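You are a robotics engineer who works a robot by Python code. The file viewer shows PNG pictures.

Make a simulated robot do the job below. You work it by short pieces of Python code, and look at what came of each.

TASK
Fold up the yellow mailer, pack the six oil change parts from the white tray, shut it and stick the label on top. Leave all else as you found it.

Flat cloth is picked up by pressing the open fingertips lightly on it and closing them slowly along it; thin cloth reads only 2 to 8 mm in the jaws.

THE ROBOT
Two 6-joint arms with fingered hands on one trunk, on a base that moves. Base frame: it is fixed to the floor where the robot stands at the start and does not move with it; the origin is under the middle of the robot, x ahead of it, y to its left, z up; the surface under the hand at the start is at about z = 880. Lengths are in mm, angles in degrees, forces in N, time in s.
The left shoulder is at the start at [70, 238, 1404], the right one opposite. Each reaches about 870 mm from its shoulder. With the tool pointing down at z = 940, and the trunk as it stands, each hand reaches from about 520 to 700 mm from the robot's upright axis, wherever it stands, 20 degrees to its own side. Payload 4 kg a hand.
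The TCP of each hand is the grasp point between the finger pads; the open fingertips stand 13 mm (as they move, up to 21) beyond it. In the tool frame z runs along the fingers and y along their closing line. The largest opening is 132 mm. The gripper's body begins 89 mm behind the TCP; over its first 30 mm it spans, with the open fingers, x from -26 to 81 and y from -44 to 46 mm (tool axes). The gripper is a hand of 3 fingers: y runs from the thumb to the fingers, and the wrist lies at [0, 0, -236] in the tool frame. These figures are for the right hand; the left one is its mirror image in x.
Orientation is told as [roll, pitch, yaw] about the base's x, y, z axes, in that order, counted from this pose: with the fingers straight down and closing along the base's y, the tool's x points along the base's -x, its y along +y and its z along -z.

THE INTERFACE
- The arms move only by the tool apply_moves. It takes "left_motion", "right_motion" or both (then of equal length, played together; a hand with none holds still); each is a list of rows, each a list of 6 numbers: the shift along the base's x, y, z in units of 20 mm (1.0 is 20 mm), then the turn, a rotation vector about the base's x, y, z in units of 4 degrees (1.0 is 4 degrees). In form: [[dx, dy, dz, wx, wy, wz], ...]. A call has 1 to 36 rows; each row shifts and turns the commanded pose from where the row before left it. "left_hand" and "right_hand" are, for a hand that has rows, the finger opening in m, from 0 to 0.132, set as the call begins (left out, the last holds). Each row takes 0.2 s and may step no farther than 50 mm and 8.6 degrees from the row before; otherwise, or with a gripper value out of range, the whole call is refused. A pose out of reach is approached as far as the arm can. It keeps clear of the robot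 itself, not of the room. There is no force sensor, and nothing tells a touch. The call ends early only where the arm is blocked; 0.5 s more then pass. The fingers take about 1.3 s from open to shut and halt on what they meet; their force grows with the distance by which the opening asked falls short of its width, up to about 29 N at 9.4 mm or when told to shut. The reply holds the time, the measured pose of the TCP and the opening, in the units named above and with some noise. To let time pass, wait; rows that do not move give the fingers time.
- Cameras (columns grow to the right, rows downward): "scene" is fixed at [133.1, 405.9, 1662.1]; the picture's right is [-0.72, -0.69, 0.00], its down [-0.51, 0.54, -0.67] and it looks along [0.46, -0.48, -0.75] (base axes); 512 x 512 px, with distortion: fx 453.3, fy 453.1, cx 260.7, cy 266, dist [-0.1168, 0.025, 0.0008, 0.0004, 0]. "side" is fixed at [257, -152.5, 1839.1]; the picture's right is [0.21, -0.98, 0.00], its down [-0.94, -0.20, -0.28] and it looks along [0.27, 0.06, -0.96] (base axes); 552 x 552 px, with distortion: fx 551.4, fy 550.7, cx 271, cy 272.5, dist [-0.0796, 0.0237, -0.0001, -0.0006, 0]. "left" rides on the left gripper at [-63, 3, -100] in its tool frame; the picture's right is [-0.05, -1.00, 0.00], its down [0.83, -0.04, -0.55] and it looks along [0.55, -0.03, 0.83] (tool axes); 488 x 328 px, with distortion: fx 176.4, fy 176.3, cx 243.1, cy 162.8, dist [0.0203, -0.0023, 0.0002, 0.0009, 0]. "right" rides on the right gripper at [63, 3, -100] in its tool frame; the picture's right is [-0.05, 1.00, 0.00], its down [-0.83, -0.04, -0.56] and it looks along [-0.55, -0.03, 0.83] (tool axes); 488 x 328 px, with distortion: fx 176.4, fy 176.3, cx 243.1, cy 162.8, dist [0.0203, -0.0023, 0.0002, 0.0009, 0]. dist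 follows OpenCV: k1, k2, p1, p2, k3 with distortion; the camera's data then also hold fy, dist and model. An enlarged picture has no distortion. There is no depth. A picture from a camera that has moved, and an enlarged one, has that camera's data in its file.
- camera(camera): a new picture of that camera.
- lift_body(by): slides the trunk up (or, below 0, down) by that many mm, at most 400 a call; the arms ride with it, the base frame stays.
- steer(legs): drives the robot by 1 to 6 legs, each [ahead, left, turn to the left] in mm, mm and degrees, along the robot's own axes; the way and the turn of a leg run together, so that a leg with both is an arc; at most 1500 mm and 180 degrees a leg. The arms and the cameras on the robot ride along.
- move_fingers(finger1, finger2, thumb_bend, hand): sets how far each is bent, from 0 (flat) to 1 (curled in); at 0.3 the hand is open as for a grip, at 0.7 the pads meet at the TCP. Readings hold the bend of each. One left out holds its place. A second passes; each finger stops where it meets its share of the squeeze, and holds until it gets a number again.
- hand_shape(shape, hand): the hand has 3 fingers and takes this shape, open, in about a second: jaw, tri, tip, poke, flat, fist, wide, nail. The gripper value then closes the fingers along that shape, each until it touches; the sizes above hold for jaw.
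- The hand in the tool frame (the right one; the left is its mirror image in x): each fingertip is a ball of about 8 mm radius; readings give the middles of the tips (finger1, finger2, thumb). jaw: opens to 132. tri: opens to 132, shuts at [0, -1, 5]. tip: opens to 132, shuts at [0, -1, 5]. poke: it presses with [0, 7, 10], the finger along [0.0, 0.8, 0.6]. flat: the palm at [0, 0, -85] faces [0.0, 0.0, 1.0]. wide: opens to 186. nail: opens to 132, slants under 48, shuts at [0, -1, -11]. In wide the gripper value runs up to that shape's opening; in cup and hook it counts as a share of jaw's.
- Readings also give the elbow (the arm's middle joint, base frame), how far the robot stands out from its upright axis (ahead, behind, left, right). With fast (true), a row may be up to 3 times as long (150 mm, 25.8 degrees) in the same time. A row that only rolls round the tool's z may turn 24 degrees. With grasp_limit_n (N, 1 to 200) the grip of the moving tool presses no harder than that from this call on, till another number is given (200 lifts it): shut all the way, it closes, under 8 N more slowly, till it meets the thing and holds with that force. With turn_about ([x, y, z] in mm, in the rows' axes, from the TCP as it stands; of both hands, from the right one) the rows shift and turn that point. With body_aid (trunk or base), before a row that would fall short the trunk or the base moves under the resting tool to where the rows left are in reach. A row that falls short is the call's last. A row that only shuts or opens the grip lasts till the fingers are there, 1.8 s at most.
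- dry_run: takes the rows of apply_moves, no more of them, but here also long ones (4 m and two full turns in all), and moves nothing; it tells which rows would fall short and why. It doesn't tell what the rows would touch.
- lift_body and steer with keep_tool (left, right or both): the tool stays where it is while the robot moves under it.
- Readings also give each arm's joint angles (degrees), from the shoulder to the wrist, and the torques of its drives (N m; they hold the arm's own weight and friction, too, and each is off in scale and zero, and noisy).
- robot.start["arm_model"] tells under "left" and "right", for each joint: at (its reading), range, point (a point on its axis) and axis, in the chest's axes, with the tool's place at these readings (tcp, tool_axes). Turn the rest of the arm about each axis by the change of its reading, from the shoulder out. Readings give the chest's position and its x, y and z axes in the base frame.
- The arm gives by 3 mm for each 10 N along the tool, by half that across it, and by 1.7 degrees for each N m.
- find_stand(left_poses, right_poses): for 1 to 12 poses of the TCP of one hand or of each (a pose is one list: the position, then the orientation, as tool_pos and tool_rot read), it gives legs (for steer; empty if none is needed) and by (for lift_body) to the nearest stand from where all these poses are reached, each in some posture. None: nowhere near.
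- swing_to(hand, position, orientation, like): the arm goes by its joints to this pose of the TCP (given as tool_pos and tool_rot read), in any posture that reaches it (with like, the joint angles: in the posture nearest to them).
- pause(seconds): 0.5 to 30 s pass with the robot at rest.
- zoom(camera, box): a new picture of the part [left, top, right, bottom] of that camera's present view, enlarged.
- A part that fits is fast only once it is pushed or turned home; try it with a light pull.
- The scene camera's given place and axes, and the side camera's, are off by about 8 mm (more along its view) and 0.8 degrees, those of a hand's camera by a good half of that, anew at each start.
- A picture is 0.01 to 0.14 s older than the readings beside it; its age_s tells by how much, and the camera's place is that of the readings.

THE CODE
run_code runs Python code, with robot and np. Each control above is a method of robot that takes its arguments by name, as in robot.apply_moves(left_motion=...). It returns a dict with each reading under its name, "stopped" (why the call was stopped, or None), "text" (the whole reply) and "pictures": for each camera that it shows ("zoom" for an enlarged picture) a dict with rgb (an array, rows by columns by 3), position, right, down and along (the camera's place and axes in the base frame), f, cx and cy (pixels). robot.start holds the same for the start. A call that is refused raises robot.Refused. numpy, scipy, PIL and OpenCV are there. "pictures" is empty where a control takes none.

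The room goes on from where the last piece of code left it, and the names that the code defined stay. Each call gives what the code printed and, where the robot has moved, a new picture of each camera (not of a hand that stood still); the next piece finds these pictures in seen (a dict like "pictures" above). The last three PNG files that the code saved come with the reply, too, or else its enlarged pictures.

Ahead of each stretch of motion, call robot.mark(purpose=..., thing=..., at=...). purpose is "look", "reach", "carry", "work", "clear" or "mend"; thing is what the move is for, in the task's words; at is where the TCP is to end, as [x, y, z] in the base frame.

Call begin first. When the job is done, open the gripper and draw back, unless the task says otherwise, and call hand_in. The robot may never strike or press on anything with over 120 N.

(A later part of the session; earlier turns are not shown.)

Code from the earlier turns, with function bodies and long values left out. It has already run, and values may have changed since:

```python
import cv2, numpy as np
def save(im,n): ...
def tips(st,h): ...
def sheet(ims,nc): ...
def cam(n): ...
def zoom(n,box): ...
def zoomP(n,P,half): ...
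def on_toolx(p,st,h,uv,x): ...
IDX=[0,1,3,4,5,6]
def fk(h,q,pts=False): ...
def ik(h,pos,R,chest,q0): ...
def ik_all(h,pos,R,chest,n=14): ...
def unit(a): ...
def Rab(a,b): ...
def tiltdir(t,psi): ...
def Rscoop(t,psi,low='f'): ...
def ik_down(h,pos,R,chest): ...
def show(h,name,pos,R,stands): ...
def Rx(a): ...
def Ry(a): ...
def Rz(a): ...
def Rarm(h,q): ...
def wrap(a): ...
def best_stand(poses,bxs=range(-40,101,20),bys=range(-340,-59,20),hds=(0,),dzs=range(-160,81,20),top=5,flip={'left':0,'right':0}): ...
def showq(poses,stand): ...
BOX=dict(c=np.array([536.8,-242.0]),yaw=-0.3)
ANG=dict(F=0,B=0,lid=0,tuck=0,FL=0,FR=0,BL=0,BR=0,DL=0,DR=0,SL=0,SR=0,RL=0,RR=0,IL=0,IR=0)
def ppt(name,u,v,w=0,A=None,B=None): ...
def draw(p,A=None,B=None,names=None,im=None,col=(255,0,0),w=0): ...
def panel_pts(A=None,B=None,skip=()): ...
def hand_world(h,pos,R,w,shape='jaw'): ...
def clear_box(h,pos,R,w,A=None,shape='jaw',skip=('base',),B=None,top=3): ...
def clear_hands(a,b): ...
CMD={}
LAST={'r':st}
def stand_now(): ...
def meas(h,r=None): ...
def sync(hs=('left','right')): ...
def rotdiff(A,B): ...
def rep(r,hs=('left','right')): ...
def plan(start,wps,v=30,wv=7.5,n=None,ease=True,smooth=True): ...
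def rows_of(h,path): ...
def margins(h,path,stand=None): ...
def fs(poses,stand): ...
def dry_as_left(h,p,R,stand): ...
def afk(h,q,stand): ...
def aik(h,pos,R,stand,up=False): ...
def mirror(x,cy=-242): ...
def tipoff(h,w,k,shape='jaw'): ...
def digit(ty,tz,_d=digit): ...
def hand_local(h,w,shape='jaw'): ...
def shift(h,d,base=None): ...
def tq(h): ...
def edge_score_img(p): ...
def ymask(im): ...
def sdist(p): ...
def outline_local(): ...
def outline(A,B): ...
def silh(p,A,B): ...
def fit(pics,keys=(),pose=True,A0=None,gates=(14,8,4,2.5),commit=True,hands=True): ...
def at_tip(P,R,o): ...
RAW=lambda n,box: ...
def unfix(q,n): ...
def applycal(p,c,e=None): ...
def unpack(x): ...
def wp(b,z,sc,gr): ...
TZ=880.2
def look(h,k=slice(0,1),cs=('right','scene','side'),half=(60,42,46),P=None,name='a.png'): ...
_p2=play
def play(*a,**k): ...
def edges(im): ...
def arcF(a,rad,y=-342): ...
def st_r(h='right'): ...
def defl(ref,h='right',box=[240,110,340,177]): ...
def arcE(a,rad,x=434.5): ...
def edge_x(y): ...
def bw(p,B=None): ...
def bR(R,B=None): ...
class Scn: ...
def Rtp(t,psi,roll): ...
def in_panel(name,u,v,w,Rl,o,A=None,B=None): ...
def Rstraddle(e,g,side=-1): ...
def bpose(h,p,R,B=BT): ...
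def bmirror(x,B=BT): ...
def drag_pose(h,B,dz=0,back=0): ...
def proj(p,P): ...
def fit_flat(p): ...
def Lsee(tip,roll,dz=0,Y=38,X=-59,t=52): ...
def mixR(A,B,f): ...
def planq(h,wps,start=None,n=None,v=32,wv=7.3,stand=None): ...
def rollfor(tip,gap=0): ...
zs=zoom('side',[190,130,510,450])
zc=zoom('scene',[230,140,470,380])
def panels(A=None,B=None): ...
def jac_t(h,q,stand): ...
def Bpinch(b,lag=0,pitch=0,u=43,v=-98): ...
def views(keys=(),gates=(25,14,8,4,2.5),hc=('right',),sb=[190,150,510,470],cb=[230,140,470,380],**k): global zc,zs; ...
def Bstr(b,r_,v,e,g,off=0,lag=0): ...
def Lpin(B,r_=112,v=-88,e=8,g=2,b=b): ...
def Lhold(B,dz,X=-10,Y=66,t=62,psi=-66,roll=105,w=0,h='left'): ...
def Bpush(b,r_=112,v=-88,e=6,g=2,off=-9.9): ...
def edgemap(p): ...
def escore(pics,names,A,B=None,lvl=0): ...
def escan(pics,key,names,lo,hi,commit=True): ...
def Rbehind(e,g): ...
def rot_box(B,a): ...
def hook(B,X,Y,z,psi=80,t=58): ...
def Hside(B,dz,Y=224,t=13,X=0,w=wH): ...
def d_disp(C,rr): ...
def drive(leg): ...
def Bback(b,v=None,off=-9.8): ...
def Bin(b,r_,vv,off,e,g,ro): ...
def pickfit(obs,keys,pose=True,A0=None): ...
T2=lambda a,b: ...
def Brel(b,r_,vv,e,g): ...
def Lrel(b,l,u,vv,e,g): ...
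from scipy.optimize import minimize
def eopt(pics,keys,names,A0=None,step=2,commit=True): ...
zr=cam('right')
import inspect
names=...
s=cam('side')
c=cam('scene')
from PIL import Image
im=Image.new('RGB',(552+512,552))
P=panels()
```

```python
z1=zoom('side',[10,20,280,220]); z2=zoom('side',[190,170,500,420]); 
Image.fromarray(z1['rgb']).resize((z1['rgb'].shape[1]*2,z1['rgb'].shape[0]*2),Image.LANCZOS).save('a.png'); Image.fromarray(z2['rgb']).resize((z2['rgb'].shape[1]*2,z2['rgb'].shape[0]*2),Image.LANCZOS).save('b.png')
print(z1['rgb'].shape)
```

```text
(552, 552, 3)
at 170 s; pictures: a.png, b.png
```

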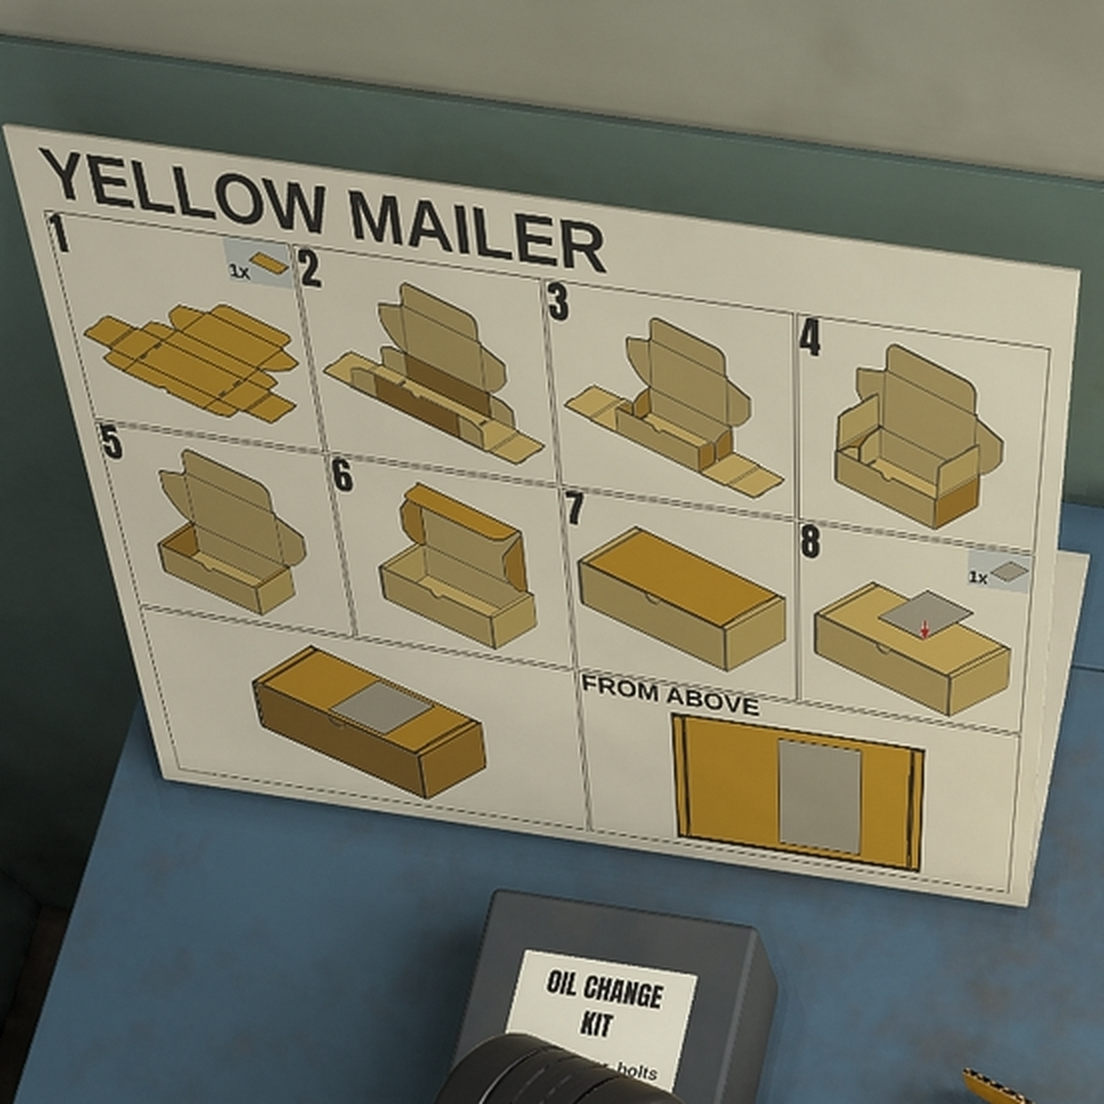

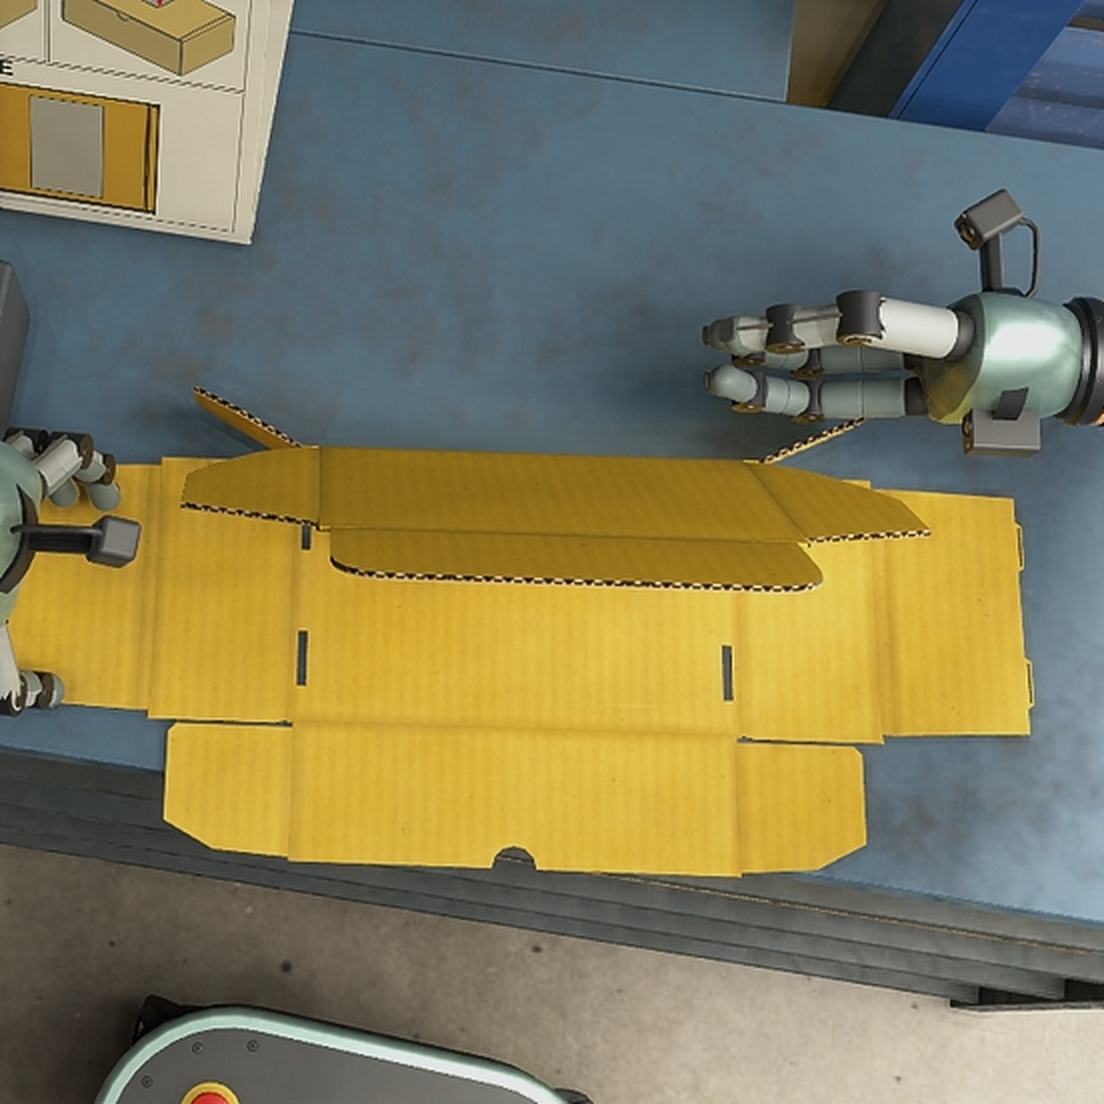

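```python
np.set_printoptions(precision=2,suppress=True,linewidth=160)
print('Rab',Rab((0,0,-1),(0,1,0)))
print('tiltdir',tiltdir(45,0),tiltdir(45,90))
print('Rscoop45,0',Rscoop(45,0)); print('Rscoop45,90',Rscoop(45,90)); print('th',Rscoop(45,90,'th'))
print('Rtp',Rtp(45,90,0),Rtp(45,90,90))
print('Rstraddle',Rstraddle(0,0),'Rbehind',Rbehind(0,0))
hl=hand_local('right',40); print(type(hl),len(hl)); print(hl[0].shape if hasattr(hl[0],'shape') else hl[0]); 
for x in hl: print(x)
print(aik('right',*CMD['right'],stand_now()))
print(stand_now(), IDX)
print(LAST['r']['text'] if 'r' in LAST else LAST.keys())
```

```text
Rab [[-1.  0.  0.]
 [ 0.  1.  0.]
 [ 0.  0. -1.]]
tiltdir [ 0.71  0.   -0.71] [ 0.    0.71 -0.71]
Rscoop45,0 [[ 0.   -0.71  0.71]
 [-1.    0.    0.  ]
 [-0.   -0.71 -0.71]]
Rscoop45,90 [[ 1.   -0.    0.  ]
 [-0.   -0.71  0.71]
 [ 0.   -0.71 -0.71]]
th [[-1.    0.    0.  ]
 [ 0.    0.71  0.71]
 [ 0.    0.71 -0.71]]
Rtp [[ 1.   -0.    0.  ]
 [-0.   -0.71  0.71]
 [ 0.   -0.71 -0.71]] [[ 0.   -1.    0.  ]
 [-0.71  0.    0.71]
 [-0.71 -0.   -0.71]]
Rstraddle [[ 1.  0. -0.]
 [ 0.  0.  1.]
 [ 0. -1. -0.]] Rbehind [[ 0. -1. -0.]
 [ 0. -0.  1.]
 [-1. -0. -0.]]
<class 'tuple'> 2
(80, 4)
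[[  12.     33.   -100.     12.  ]
 [  12.     35.14  -92.1    12.  ]
 [  12.     37.28  -84.2    12.  ]
 [  12.     39.42  -76.3    12.  ]
 [  12.     41.55  -68.39   12.  ]
 [  12.     43.69  -60.49   12.  ]
 [  12.     45.83  -52.59   12.  ]
 [  12.     47.97  -44.69   12.  ]
 [  12.     47.97  -44.69   10.3 ]
 [  12.     47.15  -36.88   10.3 ]
 [  12.     46.32  -29.08   10.3 ]
 [  12.     45.5   -21.27   10.3 ]
 [  12.     44.68  -13.46   10.3 ]
 [  12.     44.68  -13.46    8.7 ]
 [  12.     39.34   -7.37    8.7 ]
 [  12.     33.99   -1.29    8.7 ]
 [  12.     28.65    4.8     8.7 ]
 [ -12.     33.   -100.     12.  ]
 [ -12.     35.14  -92.1    12.  ]
 [ -12.     37.28  -84.2    12.  ]
 [ -12.     39.42  -76.3    12.  ]
 [ -12.     41.55  -68.39   12.  ]
 [ -12.     43.69  -60.49   12.  ]
 [ -12.     45.83  -52.59   12.  ]
 [ -12.     47.97  -44.69   12.  ]
 [ -12.     47.97  -44.69   10.3 ]
 [ -12.     47.15  -36.88   10.3 ]
 [ -12.     46.32  -29.08   10.3 ]
 [ -12.     45.5   -21.27   10.3 ]
 [ -12.     44.68  -13.46   10.3 ]
 [ -12.     44.68  -13.46    8.7 ]
 [ -12.     39.34   -7.37    8.7 ]
 [ -12.     33.99   -1.29    8.7 ]
 [ -12.     28.65    4.8     8.7 ]
 [   0.    -33.   -100.     12.  ]
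 [   0.    -35.14  -92.1    12.  ]
 [   0.    -37.28  -84.2    12.  ]
 [   0.    -39.42  -76.3    12.  ]
 [   0.    -41.55  -68.39   12.  ]
 [   0.    -43.69  -60.49   12.  ]
 [   0.    -45.83  -52.59   12.  ]
 [   0.    -47.97  -44.69   12.  ]
 [   0.    -47.97  -44.69   10.3 ]
 [   0.    -47.15  -36.88   10.3 ]
 [   0.    -46.32  -29.08   10.3 ]
 [   0.    -45.5   -21.27   10.3 ]
 [   0.    -44.68  -13.46   10.3 ]
 [   0.    -44.68  -13.46    8.7 ]
 [   0.    -39.34   -7.37    8.7 ]
 [   0.    -33.99   -1.29    8.7 ]
 [   0.    -28.65    4.8     8.7 ]
 [  -8.    -26.   -105.     20.  ]
 [   8.    -26.   -105.     20.  ]
 [  -8.    -13.   -105.     20.  ]
 [   8.    -13.   -105.     20.  ]
 [  -8.      0.   -105.     20.  ]
 [   8.      0.   -105.     20.  ]
 [  -8.     13.   -105.     20.  ]
 [   8.     13.   -105.     20.  ]
 [  -8.     26.   -105.     20.  ]
 [   8.     26.   -105.     20.  ]
 [  -8.    -26.   -120.     20.  ]
 [   8.    -26.   -120.     20.  ]
 [  -8.    -13.   -120.     20.  ]
 [   8.    -13.   -120.     20.  ]
 [  -8.      0.   -120.     20.  ]
 [   8.      0.   -120.     20.  ]
 [  -8.     13.   -120.     20.  ]
 [   8.     13.   -120.     20.  ]
 [  -8.     26.   -120.     20.  ]
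 [   8.     26.   -120.     20.  ]
 [   0.      0.   -140.     35.  ]
 [   0.      0.   -160.     35.  ]
 [   0.      0.   -180.     38.  ]
 [   0.      0.   -200.     38.  ]
 [   0.      0.   -236.     50.  ]
 [  68.     -2.   -106.     15.  ]
 [  68.      8.   -106.     15.  ]
 [  52.8     2.   -119.55    9.  ]
 [  39.6     2.   -131.1     9.  ]]
['f1' 'f1' 'f1' 'f1' 'f1' 'f1' 'f1' 'f1' 'f1' 'f1' 'f1' 'f1' 'f1' 'f1' 'f1tip' 'f1tip' 'f1tip' 'f2' 'f2' 'f2' 'f2' 'f2' 'f2' 'f2' 'f2' 'f2' 'f2' 'f2' 'f2' 'f2'
 'f2' 'f2tip' 'f2tip' 'f2tip' 'th' 'th' 'th' 'th' 'th' 'th' 'th' 'th' 'th' 'th' 'th' 'th' 'th' 'th' 'thtip' 'thtip' 'thtip' 'palm' 'palm' 'palm' 'palm' 'palm'
 'palm' 'palm' 'palm' 'palm' 'palm' 'palm' 'palm' 'palm' 'palm' 'palm' 'palm' 'palm' 'palm' 'palm' 'palm' 'wrist' 'wrist' 'wrist' 'wrist' 'wrist' 'cam' 'cam'
 'cam' 'cam']
[(array([  46.75,    6.39,    0.  ,   23.18,   87.5 , -103.55,   67.02]), 1.8850916014405925), (array([  46.75,    6.39,    0.  ,   23.18,  -92.5 ,  103.55, -112.98]), 1.8850916014405925)]
(40.0, -225.9, 0.1, -76.40000000000009) [0, 1, 3, 4, 5, 6]
time_s: 170.5
left_tool_pos: [444.5, 1.7, 898.2]
left_tool_rot: [3.3, -14.7, -87.8]
left_width: 83.2
left_shape: jaw
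left_bend: [0.45, 0.45, 0.45]
left_fingertips: [[-12.4, 49.2, 5.5], [11.4, 49.9, 5.5], [-0.6, -51.5, 5.0]]
left_joint angles: [-1.7, 14.6, 0.0, 117.7, 30.9, -108.6, 15.7]
left_joint torques: [0.6, 4.68, -0.26, 0.59, 0.09, -0.42, 0.12]
left_elbow: [134.3, 92.8, 1019.7]
right_tool_pos: [607.5, -297.3, 986.4]
right_tool_rot: [-88.0, 2.2, -171.1]
right_width: 20.1
right_shape: jaw
right_bend: [0.64, 0.64, 0.64]
right_fingertips: [[12.2, 17.9, 5.3], [-12.4, 18.1, 4.9], [-0.3, -19.4, 3.6]]
right_joint angles: [44.1, 6.1, 0.0, 28.0, 88.1, -103.2, 69.1]
right_joint torques: [19.38, 1.65, 0.88, 5.36, 0.44, -0.27, 0.22]
right_elbow: [357.0, -497.3, 1121.4]
right joints allow a turn about the tool's z of: [100.0, -240.0]
trunk travel left (down, up): [-775.0, 165.0]
robot x, y, heading: [40.0, -225.9, 0.1]
stands out: [673.0, 269.0, 378.0, 348.0]
chest position: [41.8, -226.7, 1328.1]
chest axes: [[1.0, -0.001, -0.0007], [0.001, 1.0, 0.0005], [0.0007, -0.0005, 1.0]]
at 170 s; pictures: none, as the robot has not moved
```

```python
am=robot.start['arm_model']
for h in ('left','right'):
    print(h,[ (j.get('range') if isinstance(j,dict) else j) for j in (am[h]['joints'] if 'joints' in am[h] else am[h])])
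def scan(h,P,stand,roll=0,ts=(0,15,30,45,60,75,90,100),ps=(0,20,45,70,90,110)):
    sg=1 if h=='right' else -1
    print(h,P,stand,'roll',roll)
    for t in ts:
        row=[]
        for p in ps:
            s=aik(h,np.array(P,float),Rtp(t,sg*p,sg*roll),stand)
            if s: 
                q,m=s[0]; row.append('%4d(%4d %4d %4d)'%(m,q[4],q[5],q[6]))
            else: row.append('   -                ')
        print('%3d'%t,' '.join(row))
S0=stand_now()
scan('right',(375,-290,880),S0)
scan('right',(385,-420,880),S0)
scan('right',(385,-420,880),(-60,-225.9,0,-76))
scan('right',(420,-340,950),S0)
```

```text
left ['at', 'range', 'point', 'axis', 'slides', 'tcp', 'tool_axes']
right ['at', 'range', 'point', 'axis', 'slides', 'tcp', 'tool_axes']
right (375, -290, 880) (40.0, -225.9, 0.1, -76.40000000000009) roll 0
  0 -123( -53  -84  156) -123( -53  -84  136) -123( -53  -84  111) -123( -53  -84   86) -123( -53  -84   66) -123( -53  -84   46)
 15 -201( -42  -43  123) -167( -39  -59  113) -116( -32  -80  103)  -85( -25  -95   88)  -71( -22 -104   74)  -64( -22 -110   57)
 30 -201(  -1  -37   91) -169(  -8  -53   92)  -79(  -4  -80  106)  -34(   8  -97  101)  -19(  13 -108   90)  -16(  13 -117   75)
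 45 -201(  39  -42   58) -113(  17  -49   96)  -33(  23  -68  112)   10(  37  -84  108)   16(  44  -98   98)    1(  42 -113   84)
 60 -128(  71  -30   55)  -68(  48  -36   88)    0(  50  -51  104)   27(  63  -70  101)   25(  67  -89   93)    6(  63 -108   83)
 75  -81( 118  -29   23)  -37(  93  -31   57)   16(  84  -44   79)   32(  86  -65   83)   28(  85  -86   82)    7(  77 -107   77)
 90  -53( 147  -44    1)  -20( 128  -42   27)   21( 114  -51   53)   31( 106  -71   66)   23(  99  -91   70)    3(  88 -111   68)
100  -40( 156  -57   -4)  -13( 141  -54   17)   20( 126  -61   41)   29( 115  -78   57)   17( 105  -97   63)    0(  92 -115   62)
right (385, -420, 880) (40.0, -225.9, 0.1, -76.40000000000009) roll 0
  0  -12( -15 -113  171)  -12( -15 -113  151)  -12( -15 -113  126)  -12( -15 -113  101)  -12( -15 -113   81)  -12( -15 -113   61)
 15  -24( -15  -93  167)    0(  -2  -97  154)   13(  11 -101  138)    8(  20 -106  118)    3(  23 -111  100)   -2(  21 -117   79)
 30  -30(  -9  -68  163)    8(   9  -74  159)   11(  32  -76  147)   18(  48  -84  125)   18(  52  -96  106)    4(  49 -110   87)
 45  -26(   0  -42  159)   10(  19  -46  158)   15(  49  -47  143)   24(  71  -63  116)   30(  74  -84   99)    8(  68 -106   84)
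 60  -15(  19  -16  146)   17(  41  -21  139)   23(  80  -29  112)   34(  95  -55   94)   32(  92  -82   86)    8(  82 -106   77)
 75   -4( 147  -12   22)   17( 125  -17   56)   25( 122  -34   68)   39( 114  -62   74)   26( 104  -88   74)    3(  91 -111   69)
 90   -5( 169  -34    2)    8( 155  -37   25)   23( 140  -51   47)   37( 126  -76   61)   16( 113  -98   64)   -4(  95 -119   60)
100   -9( 173  -50    0)    3( 160  -52   19)   17( 146  -64   41)   28( 130  -86   55)    7( 116 -107   59)  -11(  93 -126   51)
right (385, -420, 880) (-60, -225.9, 0, -76) roll 0
  0   -5(  -9 -113  177)    0(  -9 -113  157)    0(  -9 -113  132)    0(  -9 -113  107)    0(  -9 -113   87)    0(  -9 -113   67)
 15   -5( -11  -97  174)    8(   0  -99  158)   12(  10 -102  138)    8(  18 -106  116)    3(  20 -111   97)    0(  18 -115   76)
 30  -11( -10  -77  172)   11(   9  -80  160)   26(  30  -84  142)   22(  43  -92  119)   12(  46 -102  100)    2(  42 -112   80)
 45  -12(  -6  -52  169)   12(  19  -56  159)   28(  48  -61  138)   37(  65  -77  113)   20(  66  -94   95)    4(  59 -110   77)
 60   -7(   1  -26  166)   23(  34  -32  148)   34(  72  -43  119)   45(  86  -69   98)   22(  83  -92   85)    3(  71 -111   70)
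 75   -1(  77   -3   92)   31(  89  -16   93)   43( 105  -39   85)   44( 105  -70   80)   19(  95  -95   74)    0(  77 -114   58)
 90   -6( 170  -25    1)   18( 145  -30   37)   33( 130  -51   58)   34( 118  -80   65)   10( 103 -104   61)  -12(  78 -121   45)
100  -10( 174  -41    0)    7( 156  -45   25)   24( 139  -63   48)   20( 124  -90   57)   -3( 100 -114   45)  -26(  86 -127   47)
right (420, -340, 950) (40.0, -225.9, 0.1, -76.40000000000009) roll 0
  0  -82( -46 -111  157)  -82( -46 -111  137)  -82( -46 -111  112)  -82( -46 -111   87)  -82( -46 -111   67)  -82( -46 -111   47)
 15 -142( -49  -77  141) -105( -38  -93  128)  -66( -24 -108  115)  -40( -12 -119  100)  -29(  -7 -124   85)  -27(  -7 -129   68)
 30 -201( -23  -49  105) -112( -20  -78  120)  -27(   4 -101  127)    4(  25 -110  120)   -3(  33 -118  107)  -12(  32 -127   89)
 45 -201(  14  -49   80)  -85(   5  -66  120)    6(  29  -79  136)   15(  52  -87  126)   12(  60 -102  111)   -3(  58 -118   96)
 60 -168(  46  -45   68)  -46(  30  -46  118)   11(  50  -53  130)   22(  74  -68  116)   24(  79  -90  104)    2(  76 -112   93)
 75  -93(  82  -28   59)  -18(  67  -29   94)   20(  81  -38  103)   31(  95  -61   96)   27(  95  -87   92)    3(  89 -111   87)
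 90  -56( 130  -31   22)   -4( 117  -31   49)   30( 114  -42   69)   42( 113  -66   78)   24( 108  -90   81)    1(  98 -113   80)
100  -40( 148  -42    8)    0( 137  -41   31)   31( 129  -51   54)   39( 122  -73   69)   19( 114  -95   75)   -2( 104 -117   76)
at 170 s; pictures: none, as the robot has not moved
```

```python
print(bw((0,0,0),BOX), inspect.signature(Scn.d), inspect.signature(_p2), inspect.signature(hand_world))
def pdist(Rp,o,poly,P):
    """distance of points P to the mid-plane polygon"""
    L=(P-o)@Rp; q=L[:,:2]
    a=poly; b=np.roll(poly,-1,0); d=b-a
    t=np.clip(((q[:,None]-a)*d).sum(2)/(d*d).sum(1),0,1)
    e=np.linalg.norm(q[:,None]-(a+t[...,None]*d),axis=2).min(1)
    c=((a[:,1]>q[:,None,1])!=(b[:,1]>q[:,None,1]))&(q[:,None,0]<a[:,0]+(q[:,None,1]-a[:,1])*d[:,0]/np.where(abs(d[:,1])<1e-9,1e-9,d[:,1]))
    e[c.sum(1)%2==1]=0
    return np.hypot(e,L[:,2]),L
def HW(h,pose,w,shape='jaw'):
    S,N=hand_local(h,w,shape); return pose[0]+S[:,:3]@pose[1].T,S[:,3],N
def d_bench(P,r):
    ex=(379.3-(P[:,1]+240)*np.tan(np.radians(3.15)))-P[:,0]; dz=P[:,2]-TZ
    return np.where((ex>0)&(dz>0),np.hypot(ex,dz),np.maximum(ex,dz))-r
def gaps(h,pose,w,A=None,B=None,top=4,lim=15,shape='jaw'):
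    P,r,N=HW(h,pose,w,shape); out=[]
    for n,(Rp,o,poly) in panels(A or ANG,B or BOX).items():
        d,L=pdist(Rp,o,poly,P); d=d-r-1.25; i=d.argmin()
        out.append((round(float(d[i]),1),n,str(N[i]),int(L[i,0]),int(L[i,1])))
    d=d_bench(P,r); i=d.argmin(); out.append((round(float(d[i]),1),'bench',str(N[i])))
    out.sort(); return [o for o in out[:top] if o[0]<lim]
def pushed(h,pose,w,key,name,A,B,hi,lo,step=1.0):
    """angle of joint key at which panel name, coming from hi, first touches the hand"""
    P,r,N=HW(h,pose,w); s=np.sign(lo-hi)*step
    for a in np.arange(hi,lo,s):
        Rp,o,poly=panels({**A,key:a},B)[name]; d,L=pdist(Rp,o,poly,P); d=d-r-1.25; i=d.argmin()
        if d[i]<=0: return round(float(a),1),str(N[i]),int(L[i,0]),int(L[i,1])
    return None
def TP(h,k,Pb,Rb,w,B=None):
    B=B or BOX; R=bR(Rb,B); o=np.zeros(3) if k is None else tipoff(h,w,k)
    return (bw(Pb,B)-R@o,R)
def mg(h,pose,stand=None):
    s=aik(h,pose[0],pose[1],stand or stand_now())
    return (int(s[0][1]),np.round(s[0][0][IDX]).astype(int).tolist()) if s else None
def tobox(P,B=None):
    B=B or BOX; return Rz(-B['yaw'])@(np.array(P,float)-np.r_[B['c'],TZ])
print(gaps('right',CMD['right'],20,lim=60)); print(tobox(CMD['right'][0]), bR(np.eye(3),BOX).T@CMD['right'][1], Rtp(88,90,0))
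print(tips(LAST['r'],'left'), tobox(meas('left')[0]))
print(Rtp(90,90,20))
print(robot.start['arm_model']['right']['range'])
```

```text
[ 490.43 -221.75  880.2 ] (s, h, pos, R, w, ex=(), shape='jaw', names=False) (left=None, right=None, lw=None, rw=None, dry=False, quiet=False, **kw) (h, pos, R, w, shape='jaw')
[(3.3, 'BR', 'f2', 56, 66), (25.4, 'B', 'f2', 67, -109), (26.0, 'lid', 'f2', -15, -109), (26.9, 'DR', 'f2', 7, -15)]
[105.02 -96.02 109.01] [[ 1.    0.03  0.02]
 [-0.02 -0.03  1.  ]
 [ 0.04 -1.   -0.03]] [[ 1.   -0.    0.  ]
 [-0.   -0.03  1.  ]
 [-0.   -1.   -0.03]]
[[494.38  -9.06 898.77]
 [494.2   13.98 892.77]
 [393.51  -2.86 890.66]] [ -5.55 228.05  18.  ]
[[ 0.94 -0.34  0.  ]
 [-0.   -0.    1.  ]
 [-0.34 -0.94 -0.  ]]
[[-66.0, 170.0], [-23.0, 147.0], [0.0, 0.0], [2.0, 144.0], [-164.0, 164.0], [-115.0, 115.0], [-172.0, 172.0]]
at 170 s; pictures: none, as the robot has not moved
```

```python
piv=np.array([444.5,3.0,0])
def rotp(pose,a,piv=piv,dz=0):
    return (piv+Rz(a)@(pose[0]-piv)+np.array([0,0,dz]),Rz(a)@pose[1])
n=13
s_=(1-np.cos(np.linspace(0,np.pi,n+1)))[1:]/2
pr=[];pl=[]
for i,s in enumerate(s_):
    a=-19.0*s
    pr.append(rotp(CMD['right'],a)); pl.append(rotp(CMD['left'],min(0,a+5.5)*1.0,dz=min(5.5,2.0*(i+1))))
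print([mg('right',p) for p in pr[::4]],[mg('left',p) for p in pl[::4]])
B2={'c':(piv+Rz(-13)@(np.r_[BOX['c'],0]-piv))[:2],'yaw':BOX['yaw']-13}
print(B2,gaps('right',pr[-1],20,B=B2,lim=40),gaps('left',pl[-1],84,B=B2,lim=40))
P,r,N=HW('left',pl[-1],84); print('disp',np.min(d_disp(P,r)))
robot.mark(purpose='carry',thing='yellow mailer',at=pr[-1][0].tolist())
r=play(left=pl,right=pr)
BOX0=dict(BOX); BOX.update(B2)
views(keys=('B','lid'))
print(BOX,ANG)
```

```text
[(2, [45, 7, 26, 88, -103, 69]), (17, [27, 10, 56, 96, -98, 81]), (28, [9, 15, 80, 103, -86, 88]), (34, [1, 17, 89, 105, -80, 89])] [(5, [0, 13, 115, 30, -110, 15]), (4, [0, 14, 116, 31, -110, 14]), (2, [2, 13, 114, 31, -113, 5]), (1, [2, 13, 113, 31, -114, 1])]
{'c': array([ 438.69, -226.32]), 'yaw': np.float64(-2.778223842762374)} [(-7.7, 'BR', 'f1', 46, 65), (-7.3, 'DR', 'f2', 15, 3), (-3.0, 'B', 'f2', 72, -118), (0.2, 'lid', 'f2tip', 11, -106)] [(-1.4, 'IL', 'thtip', 44, 54), (1.1, 'bench', 'thtip'), (13.8, 'RL', 'f1tip', 25, -44), (16.6, 'DL', 'cam', 86, -89)]
disp 18.9
t 173.6 stopped None stand [  40.  -225.9    0.1  -74.9]
left [443.1   1.3 900. ] w 82.9 q [   1   14  115   31 -114    2]  err [-2.41 -0.1   3.81] rot [ 0.25 -0.22  0.21]
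right [ 502.4 -334.3  988.2] w 19.5 q [  1  17  90 105 -80  89]  err [-1.49  1.08 -1.01] rot [-0.05 -0.06  0.01]
box [ 429.72 -225.48   -4.4 ] {'B': (100.6, 114), 'lid': (17.5, 163)} n 877 rms 0.79
{'c': array([ 429.72, -225.48]), 'yaw': np.float64(-4.398214371667607)} {'F': 0, 'B': np.float64(100.64622110400218), 'lid': np.float64(17.54494510090841), 'tuck': 0, 'FL': 0, 'FR': 0, 'BL': np.float64(-28.205482265690414), 'BR': np.float64(-25.31946725287385), 'DL': 0, 'DR': 0, 'SL': 0, 'SR': 0, 'RL': 0, 'RR': 0, 'IL': 0, 'IR': 0, 'pitch': 0, 'roll': 0, 'up': 0}
at 174 s; pictures: scene, right, left, side, a.png
```

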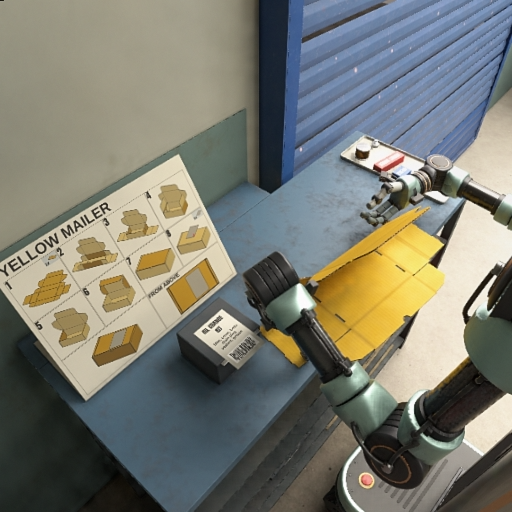

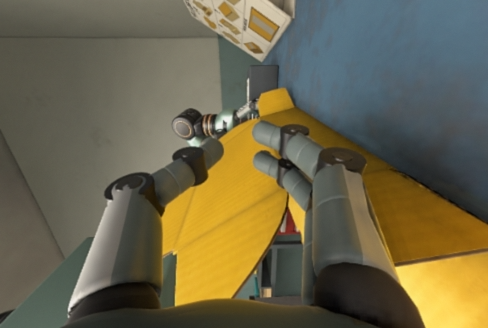

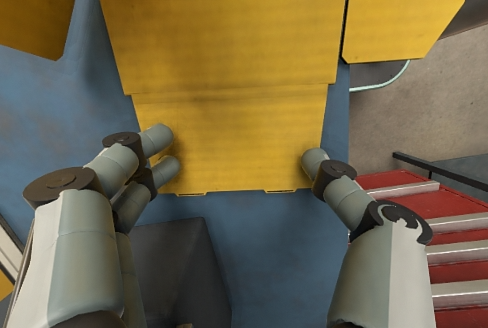

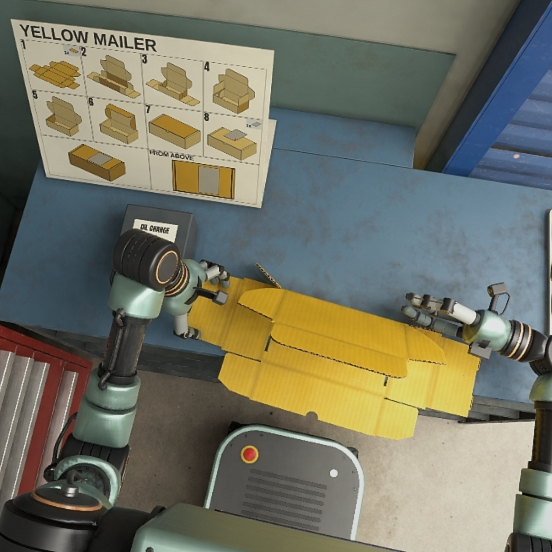

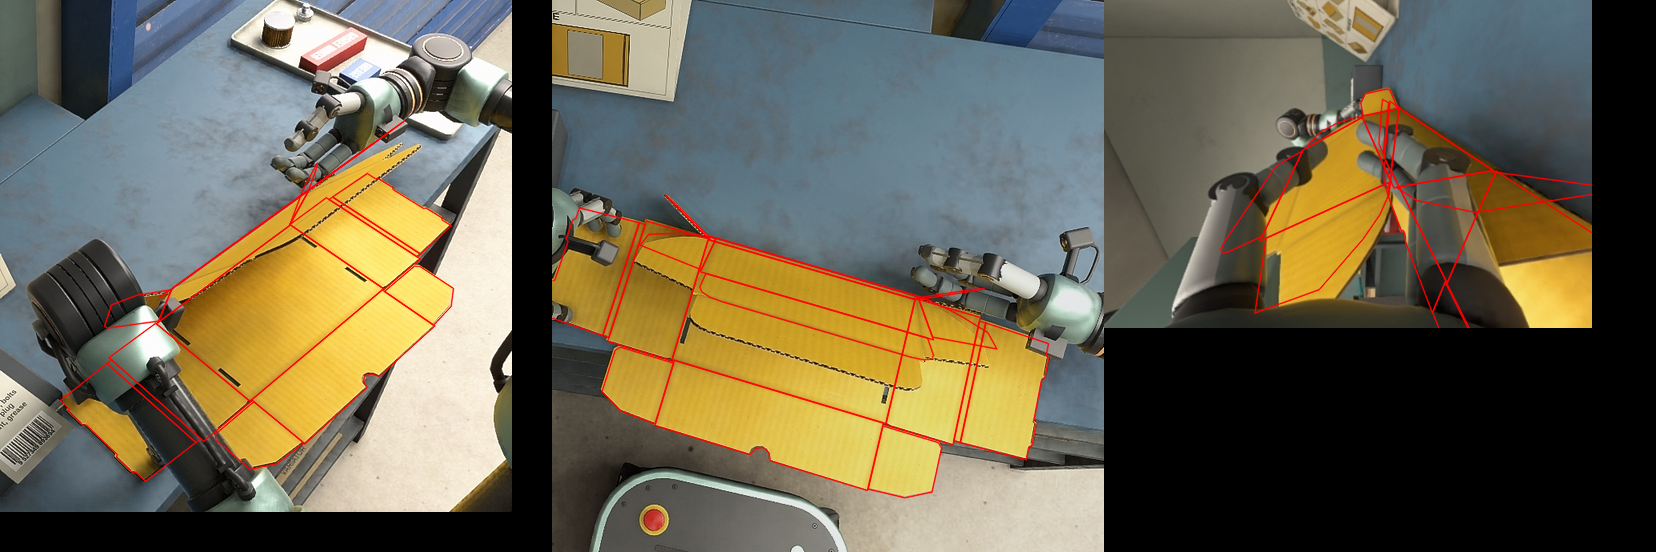

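```python
ANG['lid']=28; ANG['BR']=0
print(pickfit([(zs,'tuck',63,76,(706-552,328)),(zs,'tuck',63,-76,(905-552,388)),(zs,'DR',59.5,101.5,(988-552,366)),(zs,'DL',59.5,-101.5,(636-552,263)),(zs,'B',68.7,110.7,(711-552,238)),(zs,'B',68.7,-110.7,(917-552,299)),(zc,'tuck',63,-76,(421,147))],('B','lid'),pose=False))
print(ANG)
z=zoomP('side',bw((40,-120,50),BOX),55)
save(sheet([draw(zs),draw(zc),draw(z)],3),'a.png')
```

```text
[ 429.7 -225.5   -4.4] {'B': 103.9, 'lid': 21.3} res 7.3
None
{'F': 0, 'B': np.float64(103.86647537689781), 'lid': np.float64(21.264110840668206), 'tuck': 0, 'FL': 0, 'FR': 0, 'BL': np.float64(-28.205482265690414), 'BR': 0, 'DL': 0, 'DR': 0, 'SL': 0, 'SR': 0, 'RL': 0, 'RR': 0, 'IL': 0, 'IR': 0, 'pitch': 0, 'roll': 0, 'up': 0}
at 174 s; pictures: a.png
```

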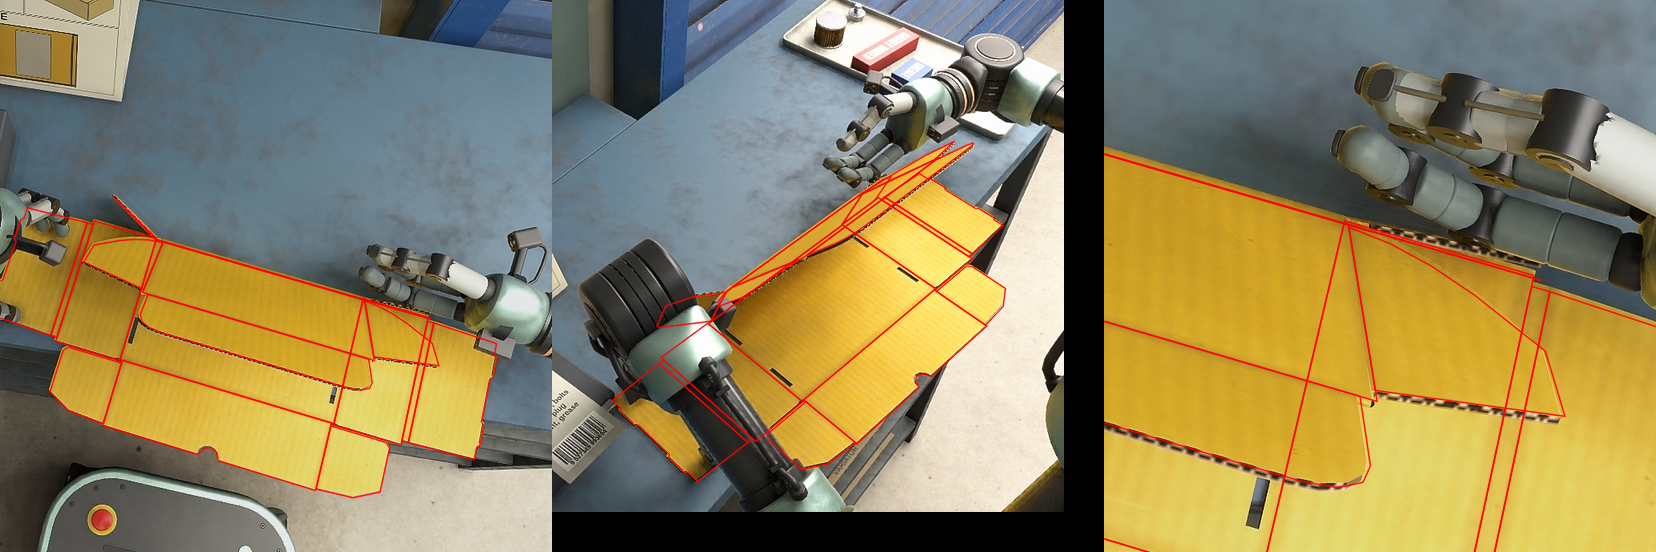

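```python
ANG.update(B=102,lid=23,BR=-3)
def wtime(w0,w1,n,rate=20.0):
    return [w0+np.sign(w1-w0)*min(abs(w1-w0),rate*(i+0.8)) for i in range(n)]
def chk(h,path,w0,w1,A=None,B=None,lim=8,every=1):
    ws=wtime(w0,w1,len(path))
    for i,(p,w) in enumerate(zip(path,ws)):
        if i%every==0 or i==len(path)-1: print(i,np.round(tobox(p[0],B)).astype(int),int(w),mg(h,p),gaps(h,p,w,A,B,3,lim))
print(tobox(CMD['right'][0]), Rz(-BOX['yaw'])@CMD['right'][1])
W=[TP('right',None,(88,-150,108),Rtp(88,92,-3),0),
   TP('right',None,(76,-186,98),Rtp(88,95,-30),0),
   TP('right',None,(52,-180,84),Rtp(88,94,-60),0),
   TP('right',None,(46,-135,80),Rtp(88,90,-63),0),
   TP('right',None,(40,-88,78),Rtp(88,87,-62),0)]
p1=plan(CMD['right'],W,v=26,wv=7.5)
chk('right',p1,20,115,{**ANG,'BR':-20})
# bending
def lidpose(rho,hf,b=92,w=60,psi=86,Y=-82):
    X=66.5+(hf-1.25)/np.tan(np.radians(b))+9.7
    return TP('right','f2',(X,Y,hf),Rtp(88,psi,rho),w)
for rho,hf,b in [(-60,54,100),(-45,54,96),(-30,52,93),(-15,50,92),(0,47,92),(10,45,92),(20,43,92),(28,42,92)]:
    p=lidpose(rho,hf,b); A={**ANG,'B':b,'BR':25}
    pl_=pushed('right',p,60,'lid','lid',A,BOX,60,-100); pd=pushed('right',p,60,'lid','DR',A,BOX,60,-100)
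    print(rho,np.round(tobox(p[0])),mg('right',p),pl_,pd,pushed('right',p,60,'B','B',A,BOX,130,60),pushed('right',p,60,'BR','BR',A,BOX,90,-40),gaps('right',p,60,{**A,'lid':pl_[0] if pl_ else 0,'BR':45},None,4,12))
```

```text
[  82.39 -103.89  109.01] [[ 0.99  0.03  0.1 ]
 [-0.1  -0.04  0.99]
 [ 0.04 -1.   -0.03]]
0 [  84 -117  109] 36 (31, [3, 19, 86, 107, -83, 87]) [(-9.1, 'BR', 'f2', 47, 60)]
1 [  87 -141  108] 56 (26, [7, 21, 81, 109, -89, 85]) [(-8.9, 'BR', 'f2', 58, 52)]
2 [  88 -156  108] 76 (22, [9, 22, 77, 110, -93, 81]) [(-4.8, 'BR', 'f2tip', 61, 46)]
3 [  87 -168  106] 96 (20, [9, 24, 75, 111, -94, 73]) [(-0.7, 'BR', 'f2tip', 60, 41)]
4 [  83 -178  103] 115 (19, [10, 25, 73, 112, -96, 66]) [(3.5, 'BR', 'f2tip', 71, 29)]
5 [  79 -184  100] 115 (17, [10, 25, 73, 112, -97, 58]) []
6 [  75 -186   97] 115 (17, [9, 25, 72, 112, -98, 51]) []
7 [  70 -186   94] 115 (17, [8, 26, 73, 113, -97, 45]) []
8 [  63 -185   91] 115 (18, [7, 26, 74, 113, -96, 38]) []
9 [  57 -184   88] 115 (19, [5, 26, 76, 113, -96, 31]) []
10 [  53 -181   85] 115 (19, [4, 26, 76, 113, -95, 24]) []
11 [  50 -172   83] 115 (22, [3, 25, 78, 113, -93, 21]) []
12 [  47 -145   81] 115 (26, [0, 22, 83, 110, -89, 21]) []
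13 [  44 -122   79] 115 (29, [-2, 19, 86, 108, -86, 22]) [(-0.4, 'BR', 'f2', 70, 35)]
14 [ 41 -99  78] 115 (31, [-3, 16, 88, 105, -84, 23]) [(-11.4, 'BR', 'f2', 59, 40)]
15 [ 40 -88  78] 115 (32, [-4, 15, 89, 103, -83, 24]) [(-11.0, 'BR', 'f2', 53, 43)]
-60 [ 39. -84.  84.] (34, [-5, 14, 92, 103, -81, 27]) (54.0, 'th', 73, -94) (57.0, 'th', 54, 66) (100.0, 'f2tip', 51, -81) (8.0, 'f2', 59, 55) [(-3.5, 'DR', 'th', 54, 67), (-1.1, 'lid', 'th', 73, -94), (-0.4, 'B', 'f2tip', 51, -81), (7.2, 'BR', 'f2', -13, 43)]
-45 [ 52. -84.  90.] (33, [-3, 14, 91, 102, -81, 43]) (41.0, 'th', 73, -103) (44.0, 'th', 55, 66) (96.0, 'f2tip', 52, -82) (8.0, 'f2', 59, 55) [(-3.8, 'DR', 'th', 55, 66), (-0.4, 'lid', 'th', 73, -103), (-0.3, 'B', 'f2tip', 52, -82), (5.2, 'BR', 'f2', -11, 42)]
-30 [ 64. -85.  91.] (33, [0, 14, 88, 102, -82, 58]) (27.0, 'th', 72, -104) (30.0, 'th', 56, 63) (93.0, 'f2tip', 50, -81) (9.0, 'f2', 59, 53) [(-4.3, 'DR', 'th', 56, 64), (-0.3, 'B', 'f2tip', 50, -81), (-0.1, 'lid', 'th', 72, -104), (2.7, 'BR', 'f2', -10, 38)]
-15 [ 76. -85.  90.] (32, [2, 14, 86, 102, -82, 73]) (9.0, 'th', 71, -105) (13.0, 'th', 57, 62) (92.0, 'f2', 35, -110) (90.0, 'f2', -10, 35) [(-5.3, 'DR', 'th', 57, 63), (-0.6, 'B', 'f2', 35, -110), (-0.6, 'BR', 'f2', -8, 35), (-0.6, 'lid', 'th', 71, -105)]
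0 [ 86. -86.  86.] (31, [4, 13, 83, 102, -83, 87]) (-10.0, 'th', 71, -99) (-6.0, 'th', 59, 61) (99.0, 'f2', 31, -109) (90.0, 'f2', -7, 32) [(-4.8, 'DR', 'th', 59, 61), (-4.3, 'B', 'f2', 32, -109), (-4.2, 'BR', 'f2', -5, 32), (-0.0, 'lid', 'th', 71, -99)]
10 [ 93. -87.  81.] (31, [5, 13, 80, 101, -84, 96]) (-24.0, 'th', 72, -100) (-20.0, 'th', 60, 61) (105.0, 'f2', 28, -109) (90.0, 'f2', -4, 30) [(-6.7, 'B', 'f2', 30, -109), (-6.7, 'BR', 'f2', -4, 30), (-5.2, 'DR', 'th', 52, 64), (-1.0, 'lid', 'th', 72, -100)]
20 [ 99. -87.  75.] (30, [7, 13, 77, 101, -84, 105]) (-37.0, 'th', 75, -101) (-34.0, 'th', 53, 65) (110.0, 'f2', 27, -109) (90.0, 'f2', -2, 29) [(-9.1, 'B', 'f2', 29, -109), (-8.9, 'BR', 'f2', -2, 29), (-5.0, 'DR', 'th', 30, 75), (-0.8, 'lid', 'th', 75, -101)]
28 [103. -88.  71.] (30, [8, 12, 75, 101, -84, 112]) (-47.0, 'th', 78, -102) (-44.0, 'th', 31, 77) (114.0, 'f2', 26, -109) (90.0, 'f2', 0, 29) [(-10.9, 'B', 'f2', 29, -109), (-10.1, 'BR', 'f2', -1, 29), (-5.0, 'DR', 'th', 31, 77), (-0.8, 'lid', 'th', 78, -102)]
at 174 s; pictures: none, as the robot has not moved
```

```python
def lidpose(rho,hf,b=92,w=60,psi=92,Y=-90,g=18):
    X=66.5+(hf-1.25)/np.tan(np.radians(b))+9.7
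    return TP('right','f2',(X,Y,hf),Rtp(90,psi,rho)@Rx(-g),w)
for rho,hf,b,g,psi in [(-62,54,101,10,90),(-45,54,96,12,90),(-30,52,93,14,91),(-15,50,92,17,93),(0,47,92,20,95),(10,45,92,21,96),(20,43,92,22,97),(28,42,92,23,98)]:
    p=lidpose(rho,hf,b,g=g,psi=psi); A={**ANG,'B':b,'BR':25}
    pl_=pushed('right',p,60,'lid','lid',A,BOX,70,-100); pd=pushed('right',p,60,'lid','DR',A,BOX,70,-100)
    print(rho,np.round(tobox(p[0])),mg('right',p),pl_,pd,pushed('right',p,60,'B','B',A,BOX,130,60),pushed('right',p,60,'BR','BR',A,BOX,50,-40),gaps('right',p,60,{**A,'lid':pl_[0] if pl_ else 0,'BR':45},None,4,12))
```

```text
-62 [ 37. -88.  83.] (38, [-9, 16, 98, 101, -75, 27]) (56.0, 'th', 74, -93) (57.0, 'th', 54, 74) (101.0, 'f2tip', 51, -89) (10.0, 'f2', 59, 58) [(-1.8, 'DR', 'th', 54, 74), (-0.4, 'B', 'f2tip', 51, -89), (-0.1, 'lid', 'th', 74, -93), (6.2, 'BR', 'f2', -11, 45)]
-45 [ 52. -87.  90.] (38, [-6, 16, 99, 96, -75, 49]) (40.0, 'th', 74, -90) (42.0, 'th', 58, 74) (96.0, 'f2tip', 52, -89) (10.0, 'f2', 51, 59) [(-2.9, 'DR', 'th', 58, 74), (-1.3, 'lid', 'th', 74, -90), (-0.3, 'B', 'f2tip', 52, -89), (4.3, 'BR', 'f2', -10, 44)]
-30 [ 65. -85.  91.] (36, [-2, 15, 98, 92, -79, 67]) (26.0, 'th', 72, -87) (29.0, 'palm', 79, 67) (93.0, 'f2tip', 50, -89) (7.0, 'f2', 51, 61) [(-1.9, 'DR', 'th', 15, 80), (-0.6, 'lid', 'th', 72, -87), (-0.3, 'B', 'f2tip', 50, -89), (2.7, 'BR', 'f2', -8, 42)]
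-15 [ 76. -83.  90.] (29, [3, 14, 95, 87, -85, 84]) (9.0, 'th', 72, -82) (14.0, 'palm', 74, 70) (92.0, 'f2tip', 48, -90) (3.0, 'f2', 44, 59) [(-4.0, 'DR', 'palm', 74, 71), (-0.3, 'B', 'f2tip', 48, -90), (-0.0, 'lid', 'th', 72, -82), (1.3, 'BR', 'f2', -7, 40)]
0 [ 86. -80.  85.] (21, [10, 12, 89, 82, -94, 98]) (-10.0, 'th', 83, -105) (-4.0, 'palm', 67, 75) (92.0, 'f2tip', 45, -89) (1.0, 'f2', 2, 38) [(-7.5, 'DR', 'palm', 67, 77), (-0.4, 'lid', 'th', 83, -105), (-0.3, 'B', 'f2tip', 45, -89), (0.2, 'BR', 'f2', -6, 38)]
10 [ 92. -79.  80.] (16, [15, 10, 82, 80, -99, 105]) (-23.0, 'th', 85, -101) (-17.0, 'palm', 64, 80) (92.0, 'f2', 37, -113) (50.0, 'f2', -6, 37) [(-8.9, 'DR', 'palm', 64, 81), (-1.2, 'lid', 'th', 85, -101), (-0.3, 'B', 'f2', 37, -113), (-0.3, 'BR', 'f2', -5, 37)]
20 [ 97. -77.  74.] (11, [20, 9, 75, 78, -103, 111]) (-35.0, 'th', 87, -97) (-30.0, 'palm', 59, 86) (93.0, 'f2', 35, -113) (50.0, 'f2', -6, 35) [(-8.8, 'DR', 'palm', 59, 87), (-0.7, 'B', 'f2', 35, -113), (-0.7, 'BR', 'f2', -5, 35), (-0.3, 'lid', 'th', 87, -97)]
28 [101. -76.  69.] (7, [24, 8, 68, 76, -107, 115]) (-45.0, 'th', 91, -92) (-40.0, 'palm', 55, 92) (93.0, 'f2', 35, -113) (50.0, 'f2', -5, 35) [(-9.7, 'DR', 'palm', 55, 93), (-1.1, 'lid', 'th', 91, -92), (-0.8, 'B', 'f2', 35, -113), (-0.8, 'BR', 'f2', -5, 35)]
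at 174 s; pictures: none, as the robot has not moved
```

```python
LP=[(-62,54,102,6,89),(-45,54,96,8,89),(-30,52,93,10,89),(-15,50,92,12,90),(0,47,91.5,14,91),(10,45,91,15,92),(20,43,91,16,92),(30,41,91,17,93)]
L2=[lidpose(rho,hf,b,g=g,psi=psi,Y=-98) for rho,hf,b,g,psi in LP]
for (rho,hf,b,g,psi),p in zip(LP,L2):
    A={**ANG,'B':b,'BR':25}
    print(rho,np.round(tobox(p[0])),mg('right',p),pushed('right',p,60,'lid','lid',A,BOX,70,-100),pushed('right',p,60,'lid','DR',A,BOX,70,-100),pushed('right',p,60,'B','B',A,BOX,130,60),pushed('right',p,60,'BR','BR',A,BOX,60,-40))
W=[TP('right',None,(89,-150,108),Rtp(88,92,-3),0),
   TP('right',None,(78,-186,98),Rtp(88,95,-30),0),
   TP('right',None,(55,-180,86),Rtp(88,94,-60),0),
   TP('right',None,(46,-140,83),Rtp(89,91,-63)@Rx(-3),0),L2[0]]
p1=plan(CMD['right'],W,v=26,wv=7.5)
chk('right',p1,20,115,{**ANG,'BR':-15},every=2)
pl=[shift('left',(0,0,-min(3.8,1.3*(i+1)))) for i in range(len(p1))]
print(pl[-1][0],CMD['left'][0],mg('left',pl[-1]))
robot.mark(purpose='reach',thing='yellow mailer lid',at=p1[-1][0].tolist())
r=play(left=pl,right=p1,rw=115)
views(keys=None)
```

```text
-62 [ 36. -98.  83.] (37, [-7, 17, 94, 105, -78, 25]) (54.0, 'thtip', 57, -88) (56.0, 'th', 59, 72) (102.0, 'f2tip', 51, -98) (5.0, 'f2', 60, 53)
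-45 [ 52. -97.  90.] (37, [-5, 17, 95, 101, -77, 46]) (40.0, 'th', 73, -103) (42.0, 'th', 56, 73) (96.0, 'f2tip', 52, -97) (6.0, 'f2', 60, 55)
-30 [ 65. -96.  92.] (36, [-2, 17, 95, 98, -79, 64]) (26.0, 'th', 72, -100) (28.0, 'th', 53, 74) (93.0, 'f2tip', 50, -98) (7.0, 'f2', 60, 56)
-15 [ 76. -95.  90.] (32, [2, 16, 92, 94, -83, 81]) (8.0, 'th', 72, -98) (10.0, 'th', 26, 79) (92.0, 'f2tip', 48, -98) (5.0, 'f2', 53, 53)
0 [ 87. -93.  86.] (26, [7, 15, 87, 90, -88, 95]) (-10.0, 'th', 74, -102) (-9.0, 'th', 22, 80) (91.0, 'f2tip', 45, -97) (10.0, 'f2', 8, 36)
10 [ 94. -92.  81.] (22, [11, 13, 82, 89, -93, 103]) (-23.0, 'th', 76, -100) (-21.0, 'th', 20, 82) (91.0, 'f2tip', 40, -105) (60.0, 'f2tip', -6, 37)
20 [100. -91.  75.] (18, [15, 12, 77, 87, -96, 111]) (-36.0, 'th', 78, -97) (-34.0, 'th', 17, 85) (93.0, 'f2tip', 36, -113) (60.0, 'f2tip', -5, 36)
30 [105. -90.  68.] (14, [19, 11, 69, 85, -100, 117]) (-48.0, 'th', 84, -102) (-47.0, 'th', 14, 89) (93.0, 'f2tip', 34, -113) (60.0, 'f2tip', -5, 35)
0 [  85 -117  109] 36 (32, [3, 19, 86, 107, -83, 87]) [(-7.8, 'BR', 'f2', 54, 59)]
2 [  89 -155  108] 76 (22, [9, 22, 77, 110, -93, 81]) [(-0.7, 'BR', 'f2', 67, 43)]
4 [  85 -177  103] 115 (19, [10, 24, 73, 112, -96, 66]) []
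6 [  78 -186   98] 115 (17, [10, 25, 72, 112, -98, 53]) []
8 [  68 -185   93] 115 (18, [8, 26, 74, 113, -97, 39]) []
10 [  58 -182   87] 115 (19, [5, 26, 76, 113, -96, 26]) []
12 [  49 -154   83] 115 (26, [0, 24, 83, 112, -88, 21]) []
14 [  39 -109   83] 115 (35, [-6, 19, 92, 107, -80, 24]) [(-8.2, 'BR', 'f2', 63, 44)]
15 [ 36 -98  83] 115 (37, [-7, 17, 94, 105, -78, 25]) [(-11.4, 'BR', 'f2', 58, 47)]
[445.51   1.4  892.39] [445.51   1.4  896.19] (2, [2, 13, 113, 30, -113, 1])
t 177.3 stopped None stand [  40.  -225.9    0.1  -74.8]
left [441.5   1.5 898.4] w 84.3 q [   1   14  115   31 -113    2]  err [-4.01  0.1   6.01] rot [ 0.26 -0.72  0.34]
right [ 457.6 -324.6  962.5] w 113.5 q [ -8  16  95 104 -78  25]  err [-0.84  1.63 -0.51] rot [-0.3  -0.17 -0.13]
at 177 s; pictures: scene, right, side, a.png
```

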